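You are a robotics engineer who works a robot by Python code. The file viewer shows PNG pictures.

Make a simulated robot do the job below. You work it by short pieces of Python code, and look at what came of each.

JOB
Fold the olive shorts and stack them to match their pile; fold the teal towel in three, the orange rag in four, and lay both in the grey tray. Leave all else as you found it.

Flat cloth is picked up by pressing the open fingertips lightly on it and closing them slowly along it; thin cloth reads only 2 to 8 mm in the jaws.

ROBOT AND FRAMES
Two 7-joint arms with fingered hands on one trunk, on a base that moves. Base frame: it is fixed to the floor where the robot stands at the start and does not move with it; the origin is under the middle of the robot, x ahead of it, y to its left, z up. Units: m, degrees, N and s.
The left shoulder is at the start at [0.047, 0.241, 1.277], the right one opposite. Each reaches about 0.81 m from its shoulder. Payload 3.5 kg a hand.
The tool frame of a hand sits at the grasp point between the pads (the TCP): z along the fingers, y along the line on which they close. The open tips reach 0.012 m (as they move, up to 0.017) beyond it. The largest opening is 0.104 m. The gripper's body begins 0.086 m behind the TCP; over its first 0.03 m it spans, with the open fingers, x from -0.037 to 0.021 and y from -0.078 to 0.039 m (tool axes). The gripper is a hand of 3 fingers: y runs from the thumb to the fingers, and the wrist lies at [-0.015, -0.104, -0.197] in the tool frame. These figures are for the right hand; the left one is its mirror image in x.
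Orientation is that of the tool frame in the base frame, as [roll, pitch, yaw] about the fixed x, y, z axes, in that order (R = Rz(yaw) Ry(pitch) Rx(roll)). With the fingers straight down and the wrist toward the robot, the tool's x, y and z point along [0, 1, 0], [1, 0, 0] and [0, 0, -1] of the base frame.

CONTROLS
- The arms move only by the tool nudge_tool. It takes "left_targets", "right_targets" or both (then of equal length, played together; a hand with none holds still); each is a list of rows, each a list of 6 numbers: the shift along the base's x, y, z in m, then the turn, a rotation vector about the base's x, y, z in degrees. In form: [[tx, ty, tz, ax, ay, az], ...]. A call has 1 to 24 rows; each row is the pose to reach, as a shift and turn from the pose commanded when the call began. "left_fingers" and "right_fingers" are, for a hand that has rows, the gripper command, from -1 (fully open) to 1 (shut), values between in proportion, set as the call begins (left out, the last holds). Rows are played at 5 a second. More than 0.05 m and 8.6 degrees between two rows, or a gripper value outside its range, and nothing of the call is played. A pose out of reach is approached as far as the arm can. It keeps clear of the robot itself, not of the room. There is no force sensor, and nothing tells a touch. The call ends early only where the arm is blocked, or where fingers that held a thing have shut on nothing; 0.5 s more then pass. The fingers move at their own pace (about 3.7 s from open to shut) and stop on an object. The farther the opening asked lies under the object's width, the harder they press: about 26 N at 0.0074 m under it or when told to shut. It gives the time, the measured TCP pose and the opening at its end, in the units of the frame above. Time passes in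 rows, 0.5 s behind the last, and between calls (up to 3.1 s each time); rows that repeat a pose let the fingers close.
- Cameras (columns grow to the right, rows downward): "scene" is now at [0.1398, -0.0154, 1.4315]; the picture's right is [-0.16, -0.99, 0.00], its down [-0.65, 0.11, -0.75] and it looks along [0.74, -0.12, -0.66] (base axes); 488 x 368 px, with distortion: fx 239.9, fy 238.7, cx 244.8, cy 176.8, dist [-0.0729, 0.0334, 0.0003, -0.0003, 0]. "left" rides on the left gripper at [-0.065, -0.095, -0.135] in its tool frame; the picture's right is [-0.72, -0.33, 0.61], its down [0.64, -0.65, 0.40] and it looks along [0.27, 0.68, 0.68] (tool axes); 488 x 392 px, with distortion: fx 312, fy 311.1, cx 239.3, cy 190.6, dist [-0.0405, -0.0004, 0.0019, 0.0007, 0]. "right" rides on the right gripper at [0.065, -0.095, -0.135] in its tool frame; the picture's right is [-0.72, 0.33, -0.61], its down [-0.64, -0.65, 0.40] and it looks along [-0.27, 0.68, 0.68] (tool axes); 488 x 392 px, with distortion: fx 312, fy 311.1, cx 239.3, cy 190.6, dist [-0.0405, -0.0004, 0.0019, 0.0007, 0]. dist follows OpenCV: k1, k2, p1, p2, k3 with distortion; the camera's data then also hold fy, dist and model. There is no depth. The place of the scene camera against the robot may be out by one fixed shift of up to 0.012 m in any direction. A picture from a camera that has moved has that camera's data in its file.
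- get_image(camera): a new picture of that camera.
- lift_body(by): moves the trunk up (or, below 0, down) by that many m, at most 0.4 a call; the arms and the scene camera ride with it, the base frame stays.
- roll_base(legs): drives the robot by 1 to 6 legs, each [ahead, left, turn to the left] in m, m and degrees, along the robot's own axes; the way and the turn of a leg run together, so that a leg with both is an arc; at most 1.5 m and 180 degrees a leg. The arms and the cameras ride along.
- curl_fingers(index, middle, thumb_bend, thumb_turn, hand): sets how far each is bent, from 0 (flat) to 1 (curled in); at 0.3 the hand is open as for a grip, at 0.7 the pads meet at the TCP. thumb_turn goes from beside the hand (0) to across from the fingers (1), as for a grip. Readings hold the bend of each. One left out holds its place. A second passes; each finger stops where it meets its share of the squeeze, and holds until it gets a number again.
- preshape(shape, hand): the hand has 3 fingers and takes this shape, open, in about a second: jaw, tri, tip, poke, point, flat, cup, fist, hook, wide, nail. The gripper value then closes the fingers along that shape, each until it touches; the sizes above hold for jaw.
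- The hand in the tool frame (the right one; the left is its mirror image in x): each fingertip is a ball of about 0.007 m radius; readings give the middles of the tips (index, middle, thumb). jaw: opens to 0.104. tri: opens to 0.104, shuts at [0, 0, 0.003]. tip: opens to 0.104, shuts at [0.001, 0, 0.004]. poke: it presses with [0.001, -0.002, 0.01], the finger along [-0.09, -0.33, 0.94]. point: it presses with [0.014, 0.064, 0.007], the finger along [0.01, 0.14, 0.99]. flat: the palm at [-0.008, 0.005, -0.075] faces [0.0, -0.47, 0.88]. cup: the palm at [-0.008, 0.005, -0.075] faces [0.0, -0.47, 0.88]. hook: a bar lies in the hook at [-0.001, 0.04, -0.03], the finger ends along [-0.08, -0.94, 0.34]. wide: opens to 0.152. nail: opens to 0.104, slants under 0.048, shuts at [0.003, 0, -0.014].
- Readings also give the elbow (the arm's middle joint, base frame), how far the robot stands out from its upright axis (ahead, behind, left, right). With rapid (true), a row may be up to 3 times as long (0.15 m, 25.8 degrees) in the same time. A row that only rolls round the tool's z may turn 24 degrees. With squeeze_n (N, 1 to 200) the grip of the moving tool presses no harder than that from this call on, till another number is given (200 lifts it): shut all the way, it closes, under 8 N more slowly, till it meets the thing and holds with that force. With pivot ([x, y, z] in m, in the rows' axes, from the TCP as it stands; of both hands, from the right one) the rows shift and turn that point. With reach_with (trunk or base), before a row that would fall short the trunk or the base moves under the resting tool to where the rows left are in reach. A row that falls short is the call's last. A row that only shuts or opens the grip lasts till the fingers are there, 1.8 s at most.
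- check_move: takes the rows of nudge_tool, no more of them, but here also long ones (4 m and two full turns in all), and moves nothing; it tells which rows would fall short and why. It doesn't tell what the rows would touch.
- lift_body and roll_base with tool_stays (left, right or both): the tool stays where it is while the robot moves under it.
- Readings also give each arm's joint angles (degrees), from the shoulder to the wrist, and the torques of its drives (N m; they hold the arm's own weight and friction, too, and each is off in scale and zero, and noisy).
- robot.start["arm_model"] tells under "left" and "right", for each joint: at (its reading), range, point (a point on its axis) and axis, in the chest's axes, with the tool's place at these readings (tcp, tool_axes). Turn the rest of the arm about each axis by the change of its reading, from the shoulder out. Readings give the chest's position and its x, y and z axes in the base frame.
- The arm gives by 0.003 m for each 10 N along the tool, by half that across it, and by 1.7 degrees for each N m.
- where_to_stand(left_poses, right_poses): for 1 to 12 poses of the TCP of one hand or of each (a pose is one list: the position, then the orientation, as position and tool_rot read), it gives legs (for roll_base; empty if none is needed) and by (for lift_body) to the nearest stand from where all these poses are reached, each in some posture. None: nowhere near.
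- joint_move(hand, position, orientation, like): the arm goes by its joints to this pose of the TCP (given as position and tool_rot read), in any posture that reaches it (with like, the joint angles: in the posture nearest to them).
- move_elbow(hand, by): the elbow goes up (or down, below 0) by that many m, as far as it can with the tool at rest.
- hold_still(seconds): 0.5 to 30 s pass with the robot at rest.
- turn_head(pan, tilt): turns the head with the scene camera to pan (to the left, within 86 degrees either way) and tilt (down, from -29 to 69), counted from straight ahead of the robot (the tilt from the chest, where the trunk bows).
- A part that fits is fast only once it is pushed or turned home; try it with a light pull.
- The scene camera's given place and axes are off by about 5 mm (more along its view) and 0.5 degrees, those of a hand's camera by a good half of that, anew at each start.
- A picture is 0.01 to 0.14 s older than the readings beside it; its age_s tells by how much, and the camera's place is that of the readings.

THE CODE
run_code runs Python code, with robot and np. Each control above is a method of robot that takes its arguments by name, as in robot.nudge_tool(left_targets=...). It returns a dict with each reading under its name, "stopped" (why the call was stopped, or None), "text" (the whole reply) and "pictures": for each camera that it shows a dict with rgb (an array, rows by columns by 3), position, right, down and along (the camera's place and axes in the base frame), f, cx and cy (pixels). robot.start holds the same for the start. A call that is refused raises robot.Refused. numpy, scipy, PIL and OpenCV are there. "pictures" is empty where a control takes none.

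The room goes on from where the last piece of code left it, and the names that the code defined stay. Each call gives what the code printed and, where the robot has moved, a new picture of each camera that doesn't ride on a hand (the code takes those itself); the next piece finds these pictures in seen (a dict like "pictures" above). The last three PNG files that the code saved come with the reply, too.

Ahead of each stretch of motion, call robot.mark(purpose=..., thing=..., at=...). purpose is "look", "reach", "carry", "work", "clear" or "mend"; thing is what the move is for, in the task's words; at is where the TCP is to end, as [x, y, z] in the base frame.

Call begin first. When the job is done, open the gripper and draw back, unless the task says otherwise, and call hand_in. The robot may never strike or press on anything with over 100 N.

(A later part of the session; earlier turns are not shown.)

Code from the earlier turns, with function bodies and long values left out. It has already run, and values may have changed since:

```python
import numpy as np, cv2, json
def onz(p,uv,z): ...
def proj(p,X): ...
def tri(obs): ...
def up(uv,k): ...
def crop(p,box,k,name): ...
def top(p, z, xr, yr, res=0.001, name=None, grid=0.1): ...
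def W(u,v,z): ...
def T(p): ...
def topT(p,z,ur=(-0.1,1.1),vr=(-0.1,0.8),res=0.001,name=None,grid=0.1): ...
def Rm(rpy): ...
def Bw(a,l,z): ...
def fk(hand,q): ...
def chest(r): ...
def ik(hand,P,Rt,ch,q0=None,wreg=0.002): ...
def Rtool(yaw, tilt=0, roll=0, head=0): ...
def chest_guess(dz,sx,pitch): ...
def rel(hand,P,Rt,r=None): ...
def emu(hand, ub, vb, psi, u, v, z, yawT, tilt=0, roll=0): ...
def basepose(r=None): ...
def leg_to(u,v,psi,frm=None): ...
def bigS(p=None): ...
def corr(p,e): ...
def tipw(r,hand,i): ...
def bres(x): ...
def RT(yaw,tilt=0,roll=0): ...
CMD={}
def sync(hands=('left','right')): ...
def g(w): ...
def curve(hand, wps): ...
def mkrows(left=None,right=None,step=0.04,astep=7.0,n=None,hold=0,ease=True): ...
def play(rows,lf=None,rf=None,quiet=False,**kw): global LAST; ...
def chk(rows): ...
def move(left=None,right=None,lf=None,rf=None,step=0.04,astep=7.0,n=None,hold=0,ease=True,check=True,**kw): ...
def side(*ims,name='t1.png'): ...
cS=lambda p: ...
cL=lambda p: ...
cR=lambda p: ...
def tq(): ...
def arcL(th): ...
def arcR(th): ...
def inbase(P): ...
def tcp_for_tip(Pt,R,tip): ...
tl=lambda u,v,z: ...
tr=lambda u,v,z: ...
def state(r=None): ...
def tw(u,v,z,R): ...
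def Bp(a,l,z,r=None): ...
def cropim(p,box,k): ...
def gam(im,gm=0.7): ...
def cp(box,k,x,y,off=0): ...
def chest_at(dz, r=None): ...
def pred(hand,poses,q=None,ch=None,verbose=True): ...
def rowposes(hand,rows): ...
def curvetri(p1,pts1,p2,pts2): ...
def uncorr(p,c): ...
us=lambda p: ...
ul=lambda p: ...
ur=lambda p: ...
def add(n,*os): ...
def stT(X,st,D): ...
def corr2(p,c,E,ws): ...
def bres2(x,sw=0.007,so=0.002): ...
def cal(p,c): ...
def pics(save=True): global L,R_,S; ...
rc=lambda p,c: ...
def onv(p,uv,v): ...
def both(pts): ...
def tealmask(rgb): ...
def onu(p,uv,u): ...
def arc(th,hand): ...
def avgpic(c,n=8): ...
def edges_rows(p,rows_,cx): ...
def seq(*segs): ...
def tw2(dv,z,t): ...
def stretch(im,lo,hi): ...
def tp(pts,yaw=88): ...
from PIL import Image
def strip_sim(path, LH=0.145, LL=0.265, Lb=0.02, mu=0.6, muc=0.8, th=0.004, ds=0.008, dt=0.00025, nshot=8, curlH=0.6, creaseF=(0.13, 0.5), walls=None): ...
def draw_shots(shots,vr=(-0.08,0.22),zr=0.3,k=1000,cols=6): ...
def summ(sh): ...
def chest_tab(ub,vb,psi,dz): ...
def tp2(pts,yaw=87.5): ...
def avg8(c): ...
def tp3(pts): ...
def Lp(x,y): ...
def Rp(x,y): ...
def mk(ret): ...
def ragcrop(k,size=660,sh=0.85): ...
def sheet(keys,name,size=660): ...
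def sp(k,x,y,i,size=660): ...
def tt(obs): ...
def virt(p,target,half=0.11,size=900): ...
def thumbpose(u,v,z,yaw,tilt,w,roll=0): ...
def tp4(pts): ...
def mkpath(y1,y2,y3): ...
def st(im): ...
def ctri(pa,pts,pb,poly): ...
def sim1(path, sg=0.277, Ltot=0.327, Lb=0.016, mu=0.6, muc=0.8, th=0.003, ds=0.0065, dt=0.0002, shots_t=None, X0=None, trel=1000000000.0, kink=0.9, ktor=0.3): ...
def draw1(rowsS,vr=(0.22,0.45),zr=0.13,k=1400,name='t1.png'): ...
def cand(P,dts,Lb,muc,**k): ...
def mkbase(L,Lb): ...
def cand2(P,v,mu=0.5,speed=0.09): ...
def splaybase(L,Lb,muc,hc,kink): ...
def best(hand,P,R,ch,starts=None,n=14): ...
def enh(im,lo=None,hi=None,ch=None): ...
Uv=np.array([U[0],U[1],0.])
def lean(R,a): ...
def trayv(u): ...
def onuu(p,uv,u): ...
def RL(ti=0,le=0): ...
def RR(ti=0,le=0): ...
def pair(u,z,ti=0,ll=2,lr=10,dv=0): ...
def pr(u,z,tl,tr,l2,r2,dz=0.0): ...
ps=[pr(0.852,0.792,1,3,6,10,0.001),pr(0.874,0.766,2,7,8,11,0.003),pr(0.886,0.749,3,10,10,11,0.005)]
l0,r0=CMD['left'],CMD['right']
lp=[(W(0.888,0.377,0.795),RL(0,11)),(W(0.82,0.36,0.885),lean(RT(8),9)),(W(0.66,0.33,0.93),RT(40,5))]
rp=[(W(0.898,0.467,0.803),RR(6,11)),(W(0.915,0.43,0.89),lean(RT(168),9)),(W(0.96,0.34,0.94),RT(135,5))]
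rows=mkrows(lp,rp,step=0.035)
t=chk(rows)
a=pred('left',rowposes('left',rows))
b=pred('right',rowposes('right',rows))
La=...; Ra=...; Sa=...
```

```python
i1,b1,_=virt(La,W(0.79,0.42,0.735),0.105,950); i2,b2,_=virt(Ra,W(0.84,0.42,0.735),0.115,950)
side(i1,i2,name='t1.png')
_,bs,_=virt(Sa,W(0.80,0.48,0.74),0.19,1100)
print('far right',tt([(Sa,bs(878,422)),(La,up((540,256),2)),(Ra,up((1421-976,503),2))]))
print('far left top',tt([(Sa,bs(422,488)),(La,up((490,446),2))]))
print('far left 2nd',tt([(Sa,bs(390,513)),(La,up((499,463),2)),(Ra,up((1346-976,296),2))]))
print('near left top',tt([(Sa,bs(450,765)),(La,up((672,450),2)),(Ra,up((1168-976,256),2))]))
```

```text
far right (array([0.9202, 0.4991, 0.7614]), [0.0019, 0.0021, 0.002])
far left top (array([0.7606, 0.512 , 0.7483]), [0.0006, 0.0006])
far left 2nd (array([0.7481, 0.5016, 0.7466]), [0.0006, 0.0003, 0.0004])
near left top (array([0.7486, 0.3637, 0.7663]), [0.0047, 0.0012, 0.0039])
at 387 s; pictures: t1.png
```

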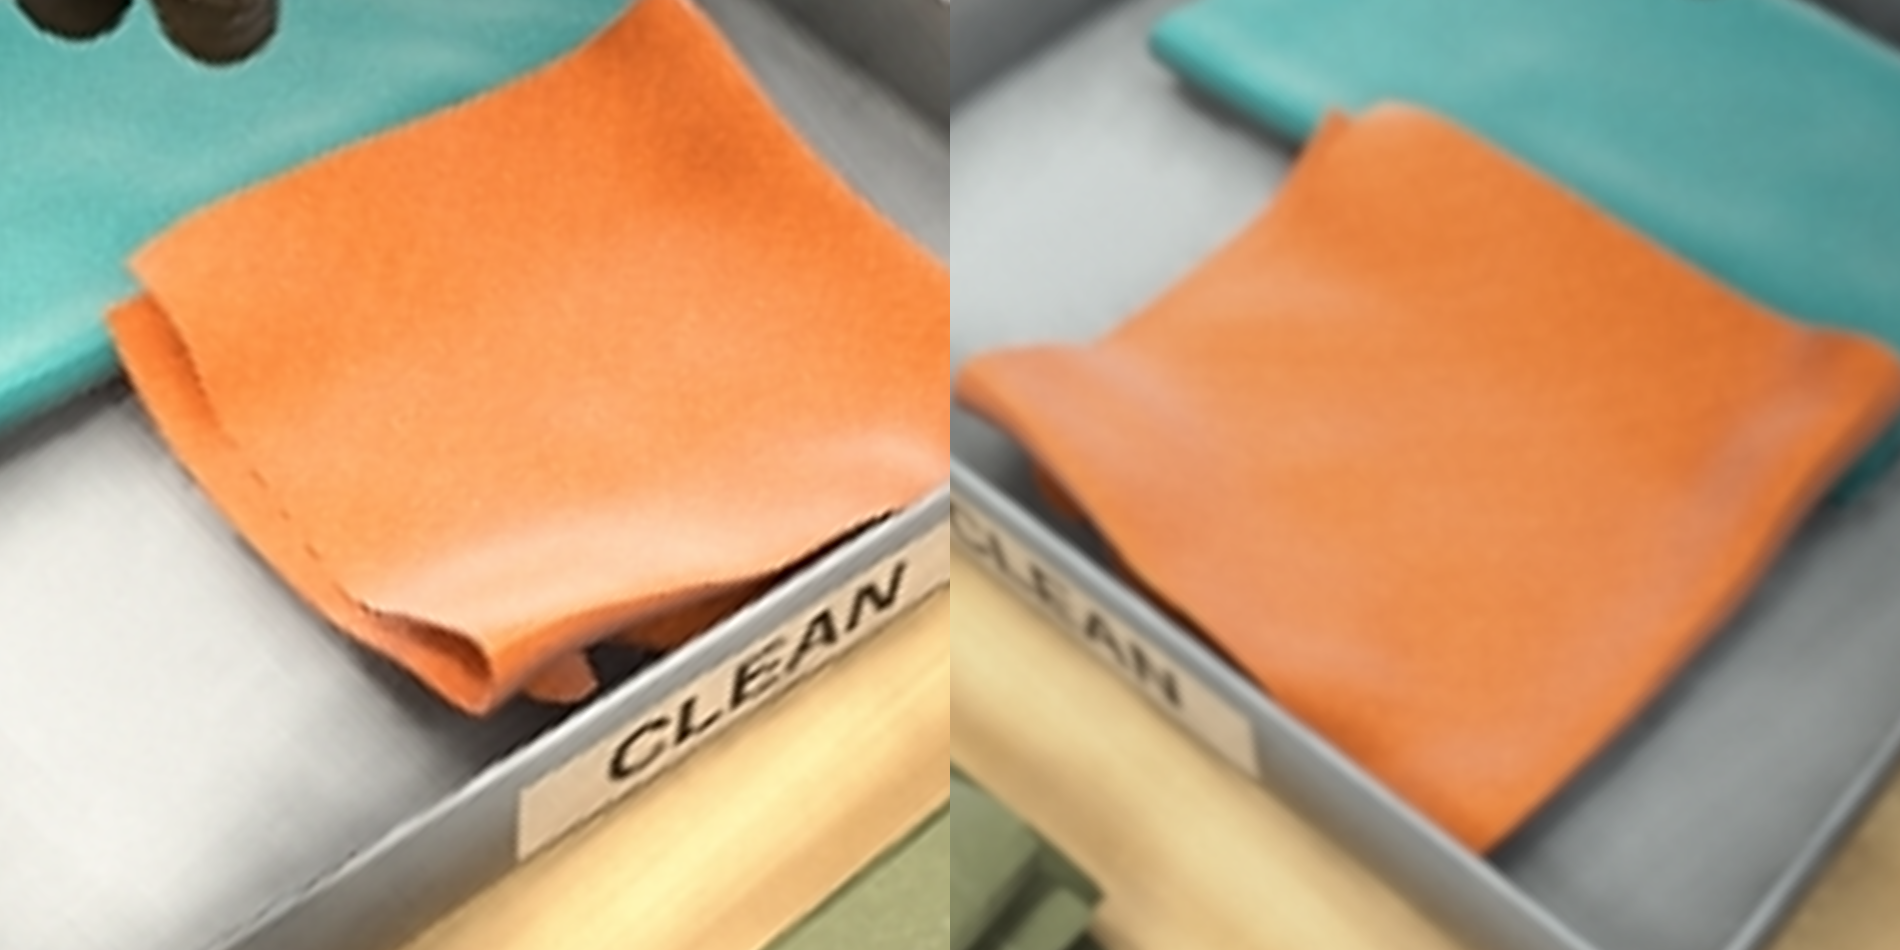

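```python
def avgN(c,n=24):
    ps=[cal(robot.get_image(camera=c)['pictures'][c],c) for _ in range(n)]
    p=dict(ps[0]); p['rgb']=np.clip(np.mean([q['rgb'].astype(float) for q in ps],0),0,255).astype(np.uint8); return p
La,Ra,Sa=avgN('left'),avgN('right'),avgN('scene')
G=lambda im,y=0.55:(255*(im/255.)**y).astype(np.uint8)
i1,b1,_=virt(La,W(0.785,0.37,0.738),0.055,950); i2,b2,_=virt(Ra,W(0.785,0.37,0.738),0.06,950)
side(G(i1),G(i2),name='t1.png')
i3,b3,_=virt(Sa,W(0.785,0.37,0.745),0.06,900); Image.fromarray(G(i3)).save('t2.png')
a=topT(La,0.733,(0.70,0.96),(0.32,0.56),0.0003,None,0.05); b=topT(Ra,0.733,(0.70,0.96),(0.32,0.56),0.0003,None,0.05)
side(G(a,0.7),G(b,0.7),name='t3.png')
print(T(La['position']),T(Ra['position']))
```

```text
[0.62260641 0.21030041 1.05542656] [0.99048215 0.21895645 1.0625    ]
at 393 s; pictures: t1.png, t2.png, t3.png
```

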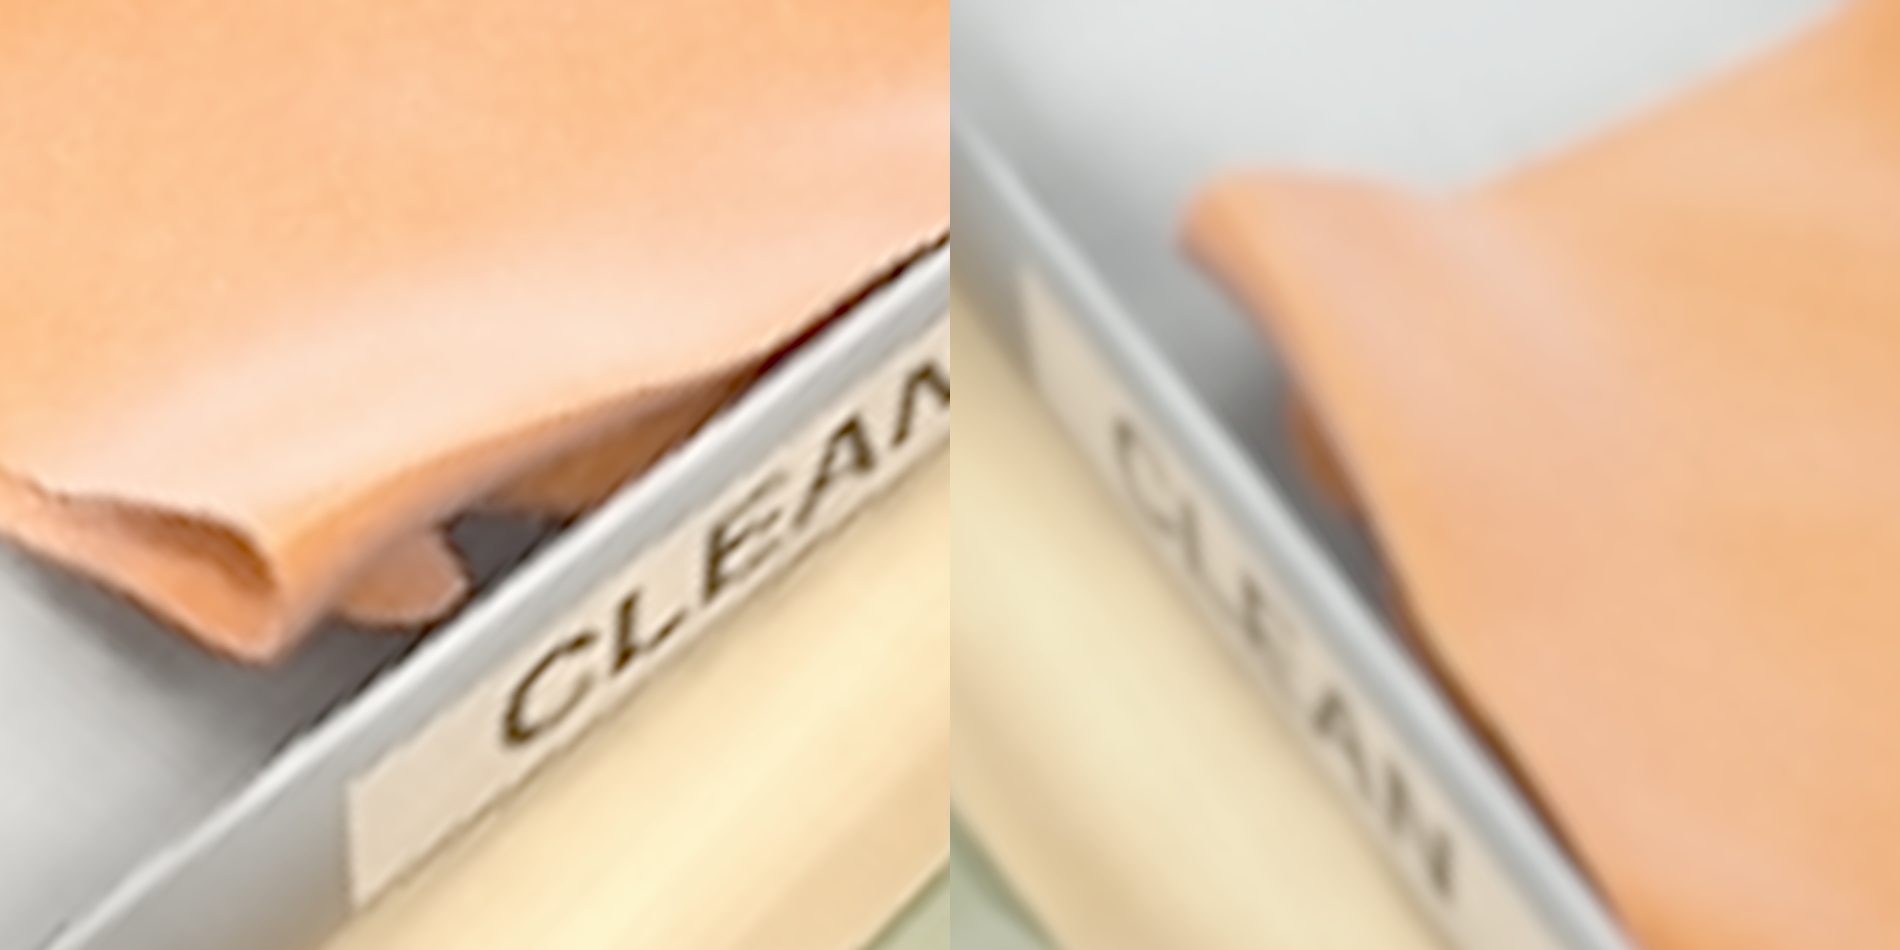

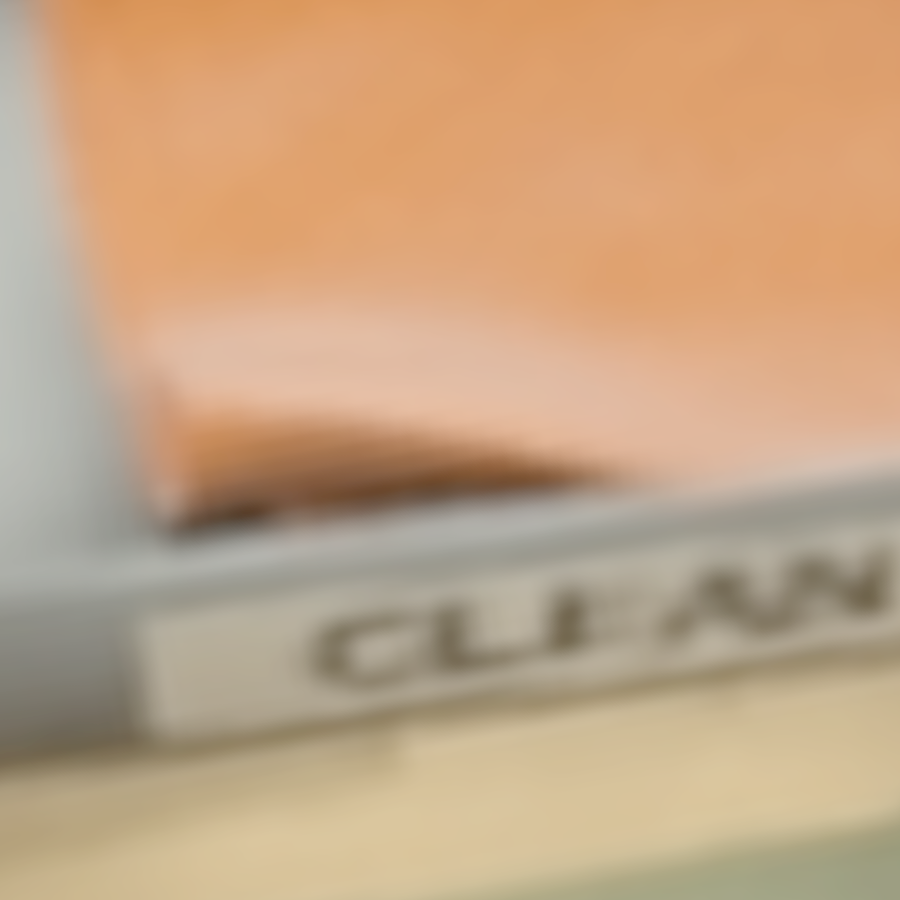

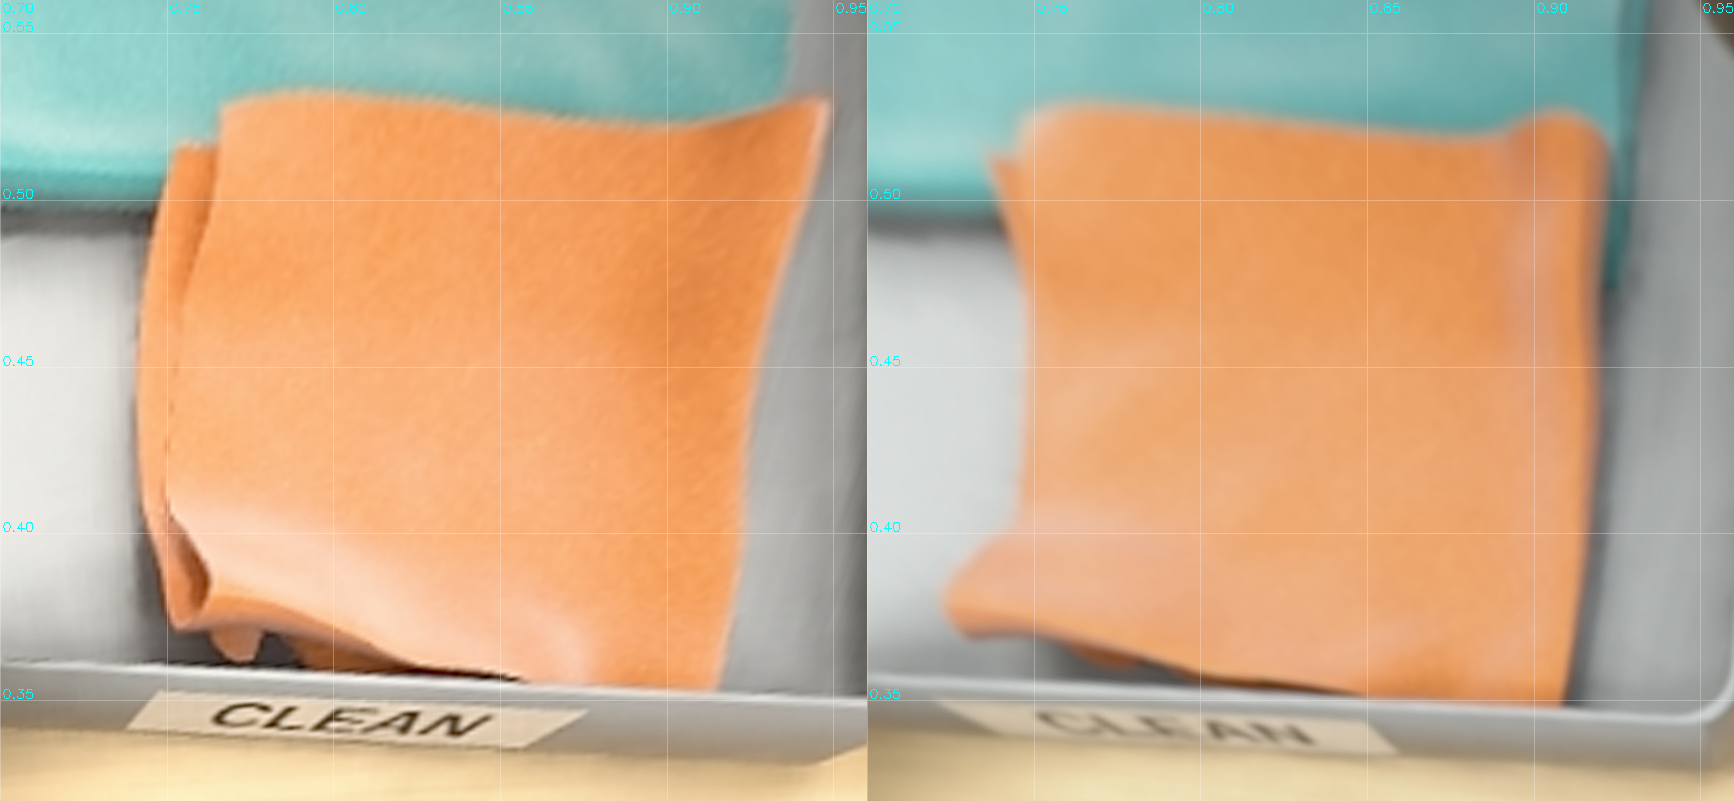

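```python
Sa=avg8('scene'); bigS(Sa)
topT(Sa,0.785,(0.6,1.02),(-0.03,0.36),0.0004,'t1.png',0.05)
print('tray rim corners',[T(onz(Sa,up(x,3),0.768)).round(3).tolist() for x in ((648,487),(1070,505),(1005,267))])
state()
```

```text
noise 1.110963705496441
tray rim corners [[0.639, 0.352, 0.768], [0.96, 0.337, 0.768], [0.976, 0.639, 0.768]]
t 385.1 stopped None
left T [0.6599 0.3295 0.9292] err [ 0.  -0.5 -0.8] rot [175.0, 0.3, 142.2] w 0.097 q [109.1, 38.5, -84.5, 114.1, 76.1, -58.5, 30.9]
right T [0.9599 0.3395 0.9395] err [ 0.  -0.5 -0.5] rot [174.8, 0.0, -122.8] w 0.0986 q [107.8, 71.0, -81.1, 112.2, 97.7, -58.1, -3.8]
elbows [0.295 0.169 1.085] [1.218 0.041 1.075]
at 396 s; pictures: s1.png, t1.png
```

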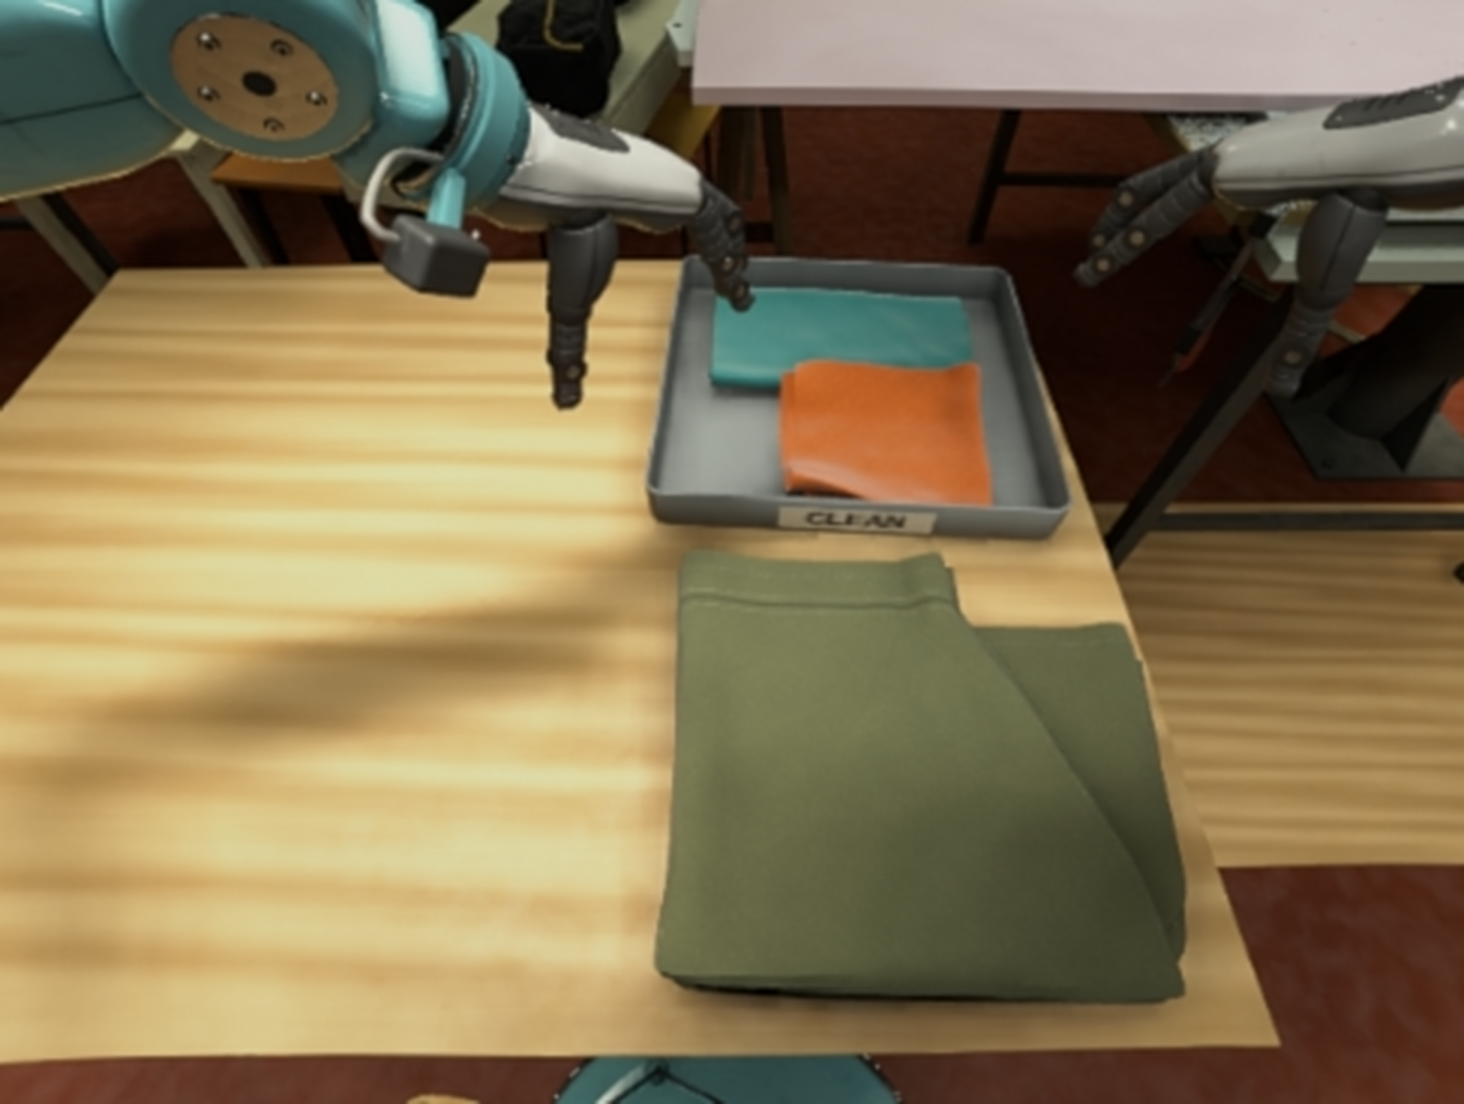

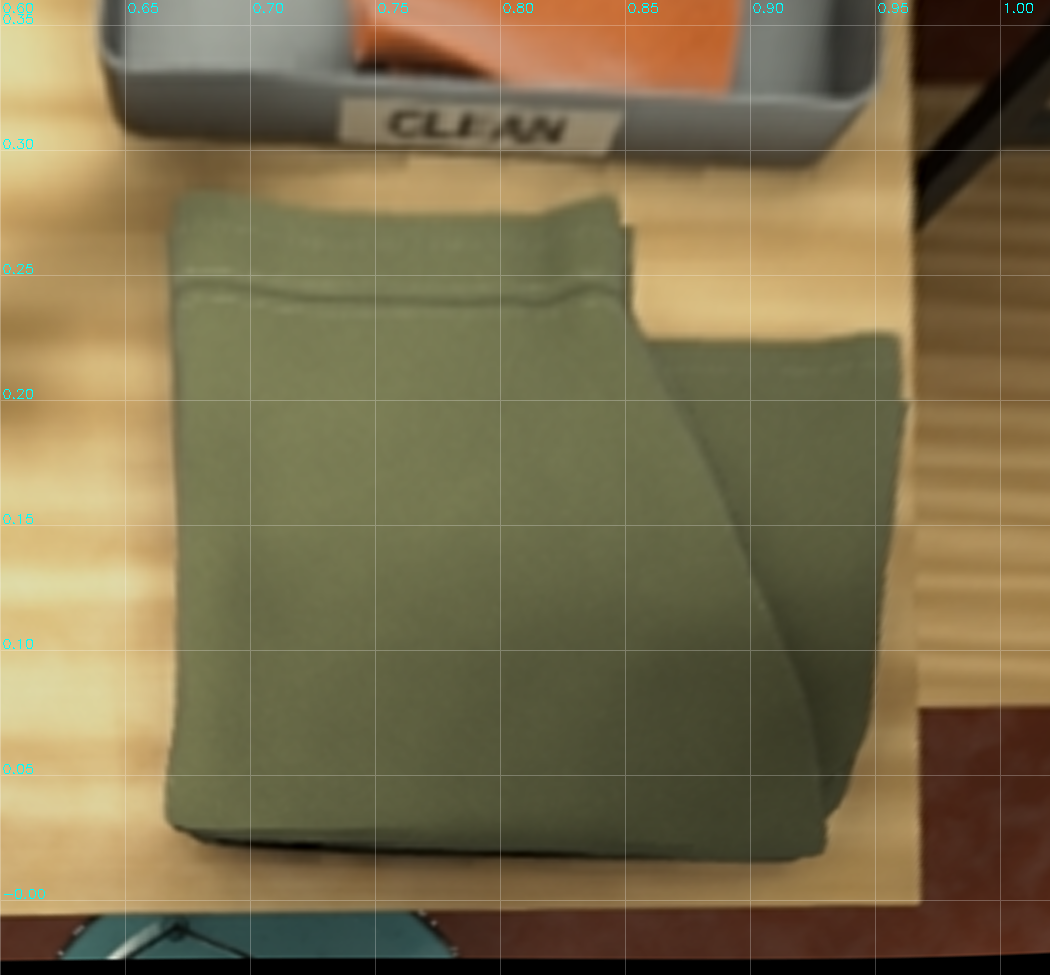

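Request:
hand_in()

```text
Handed in.
```

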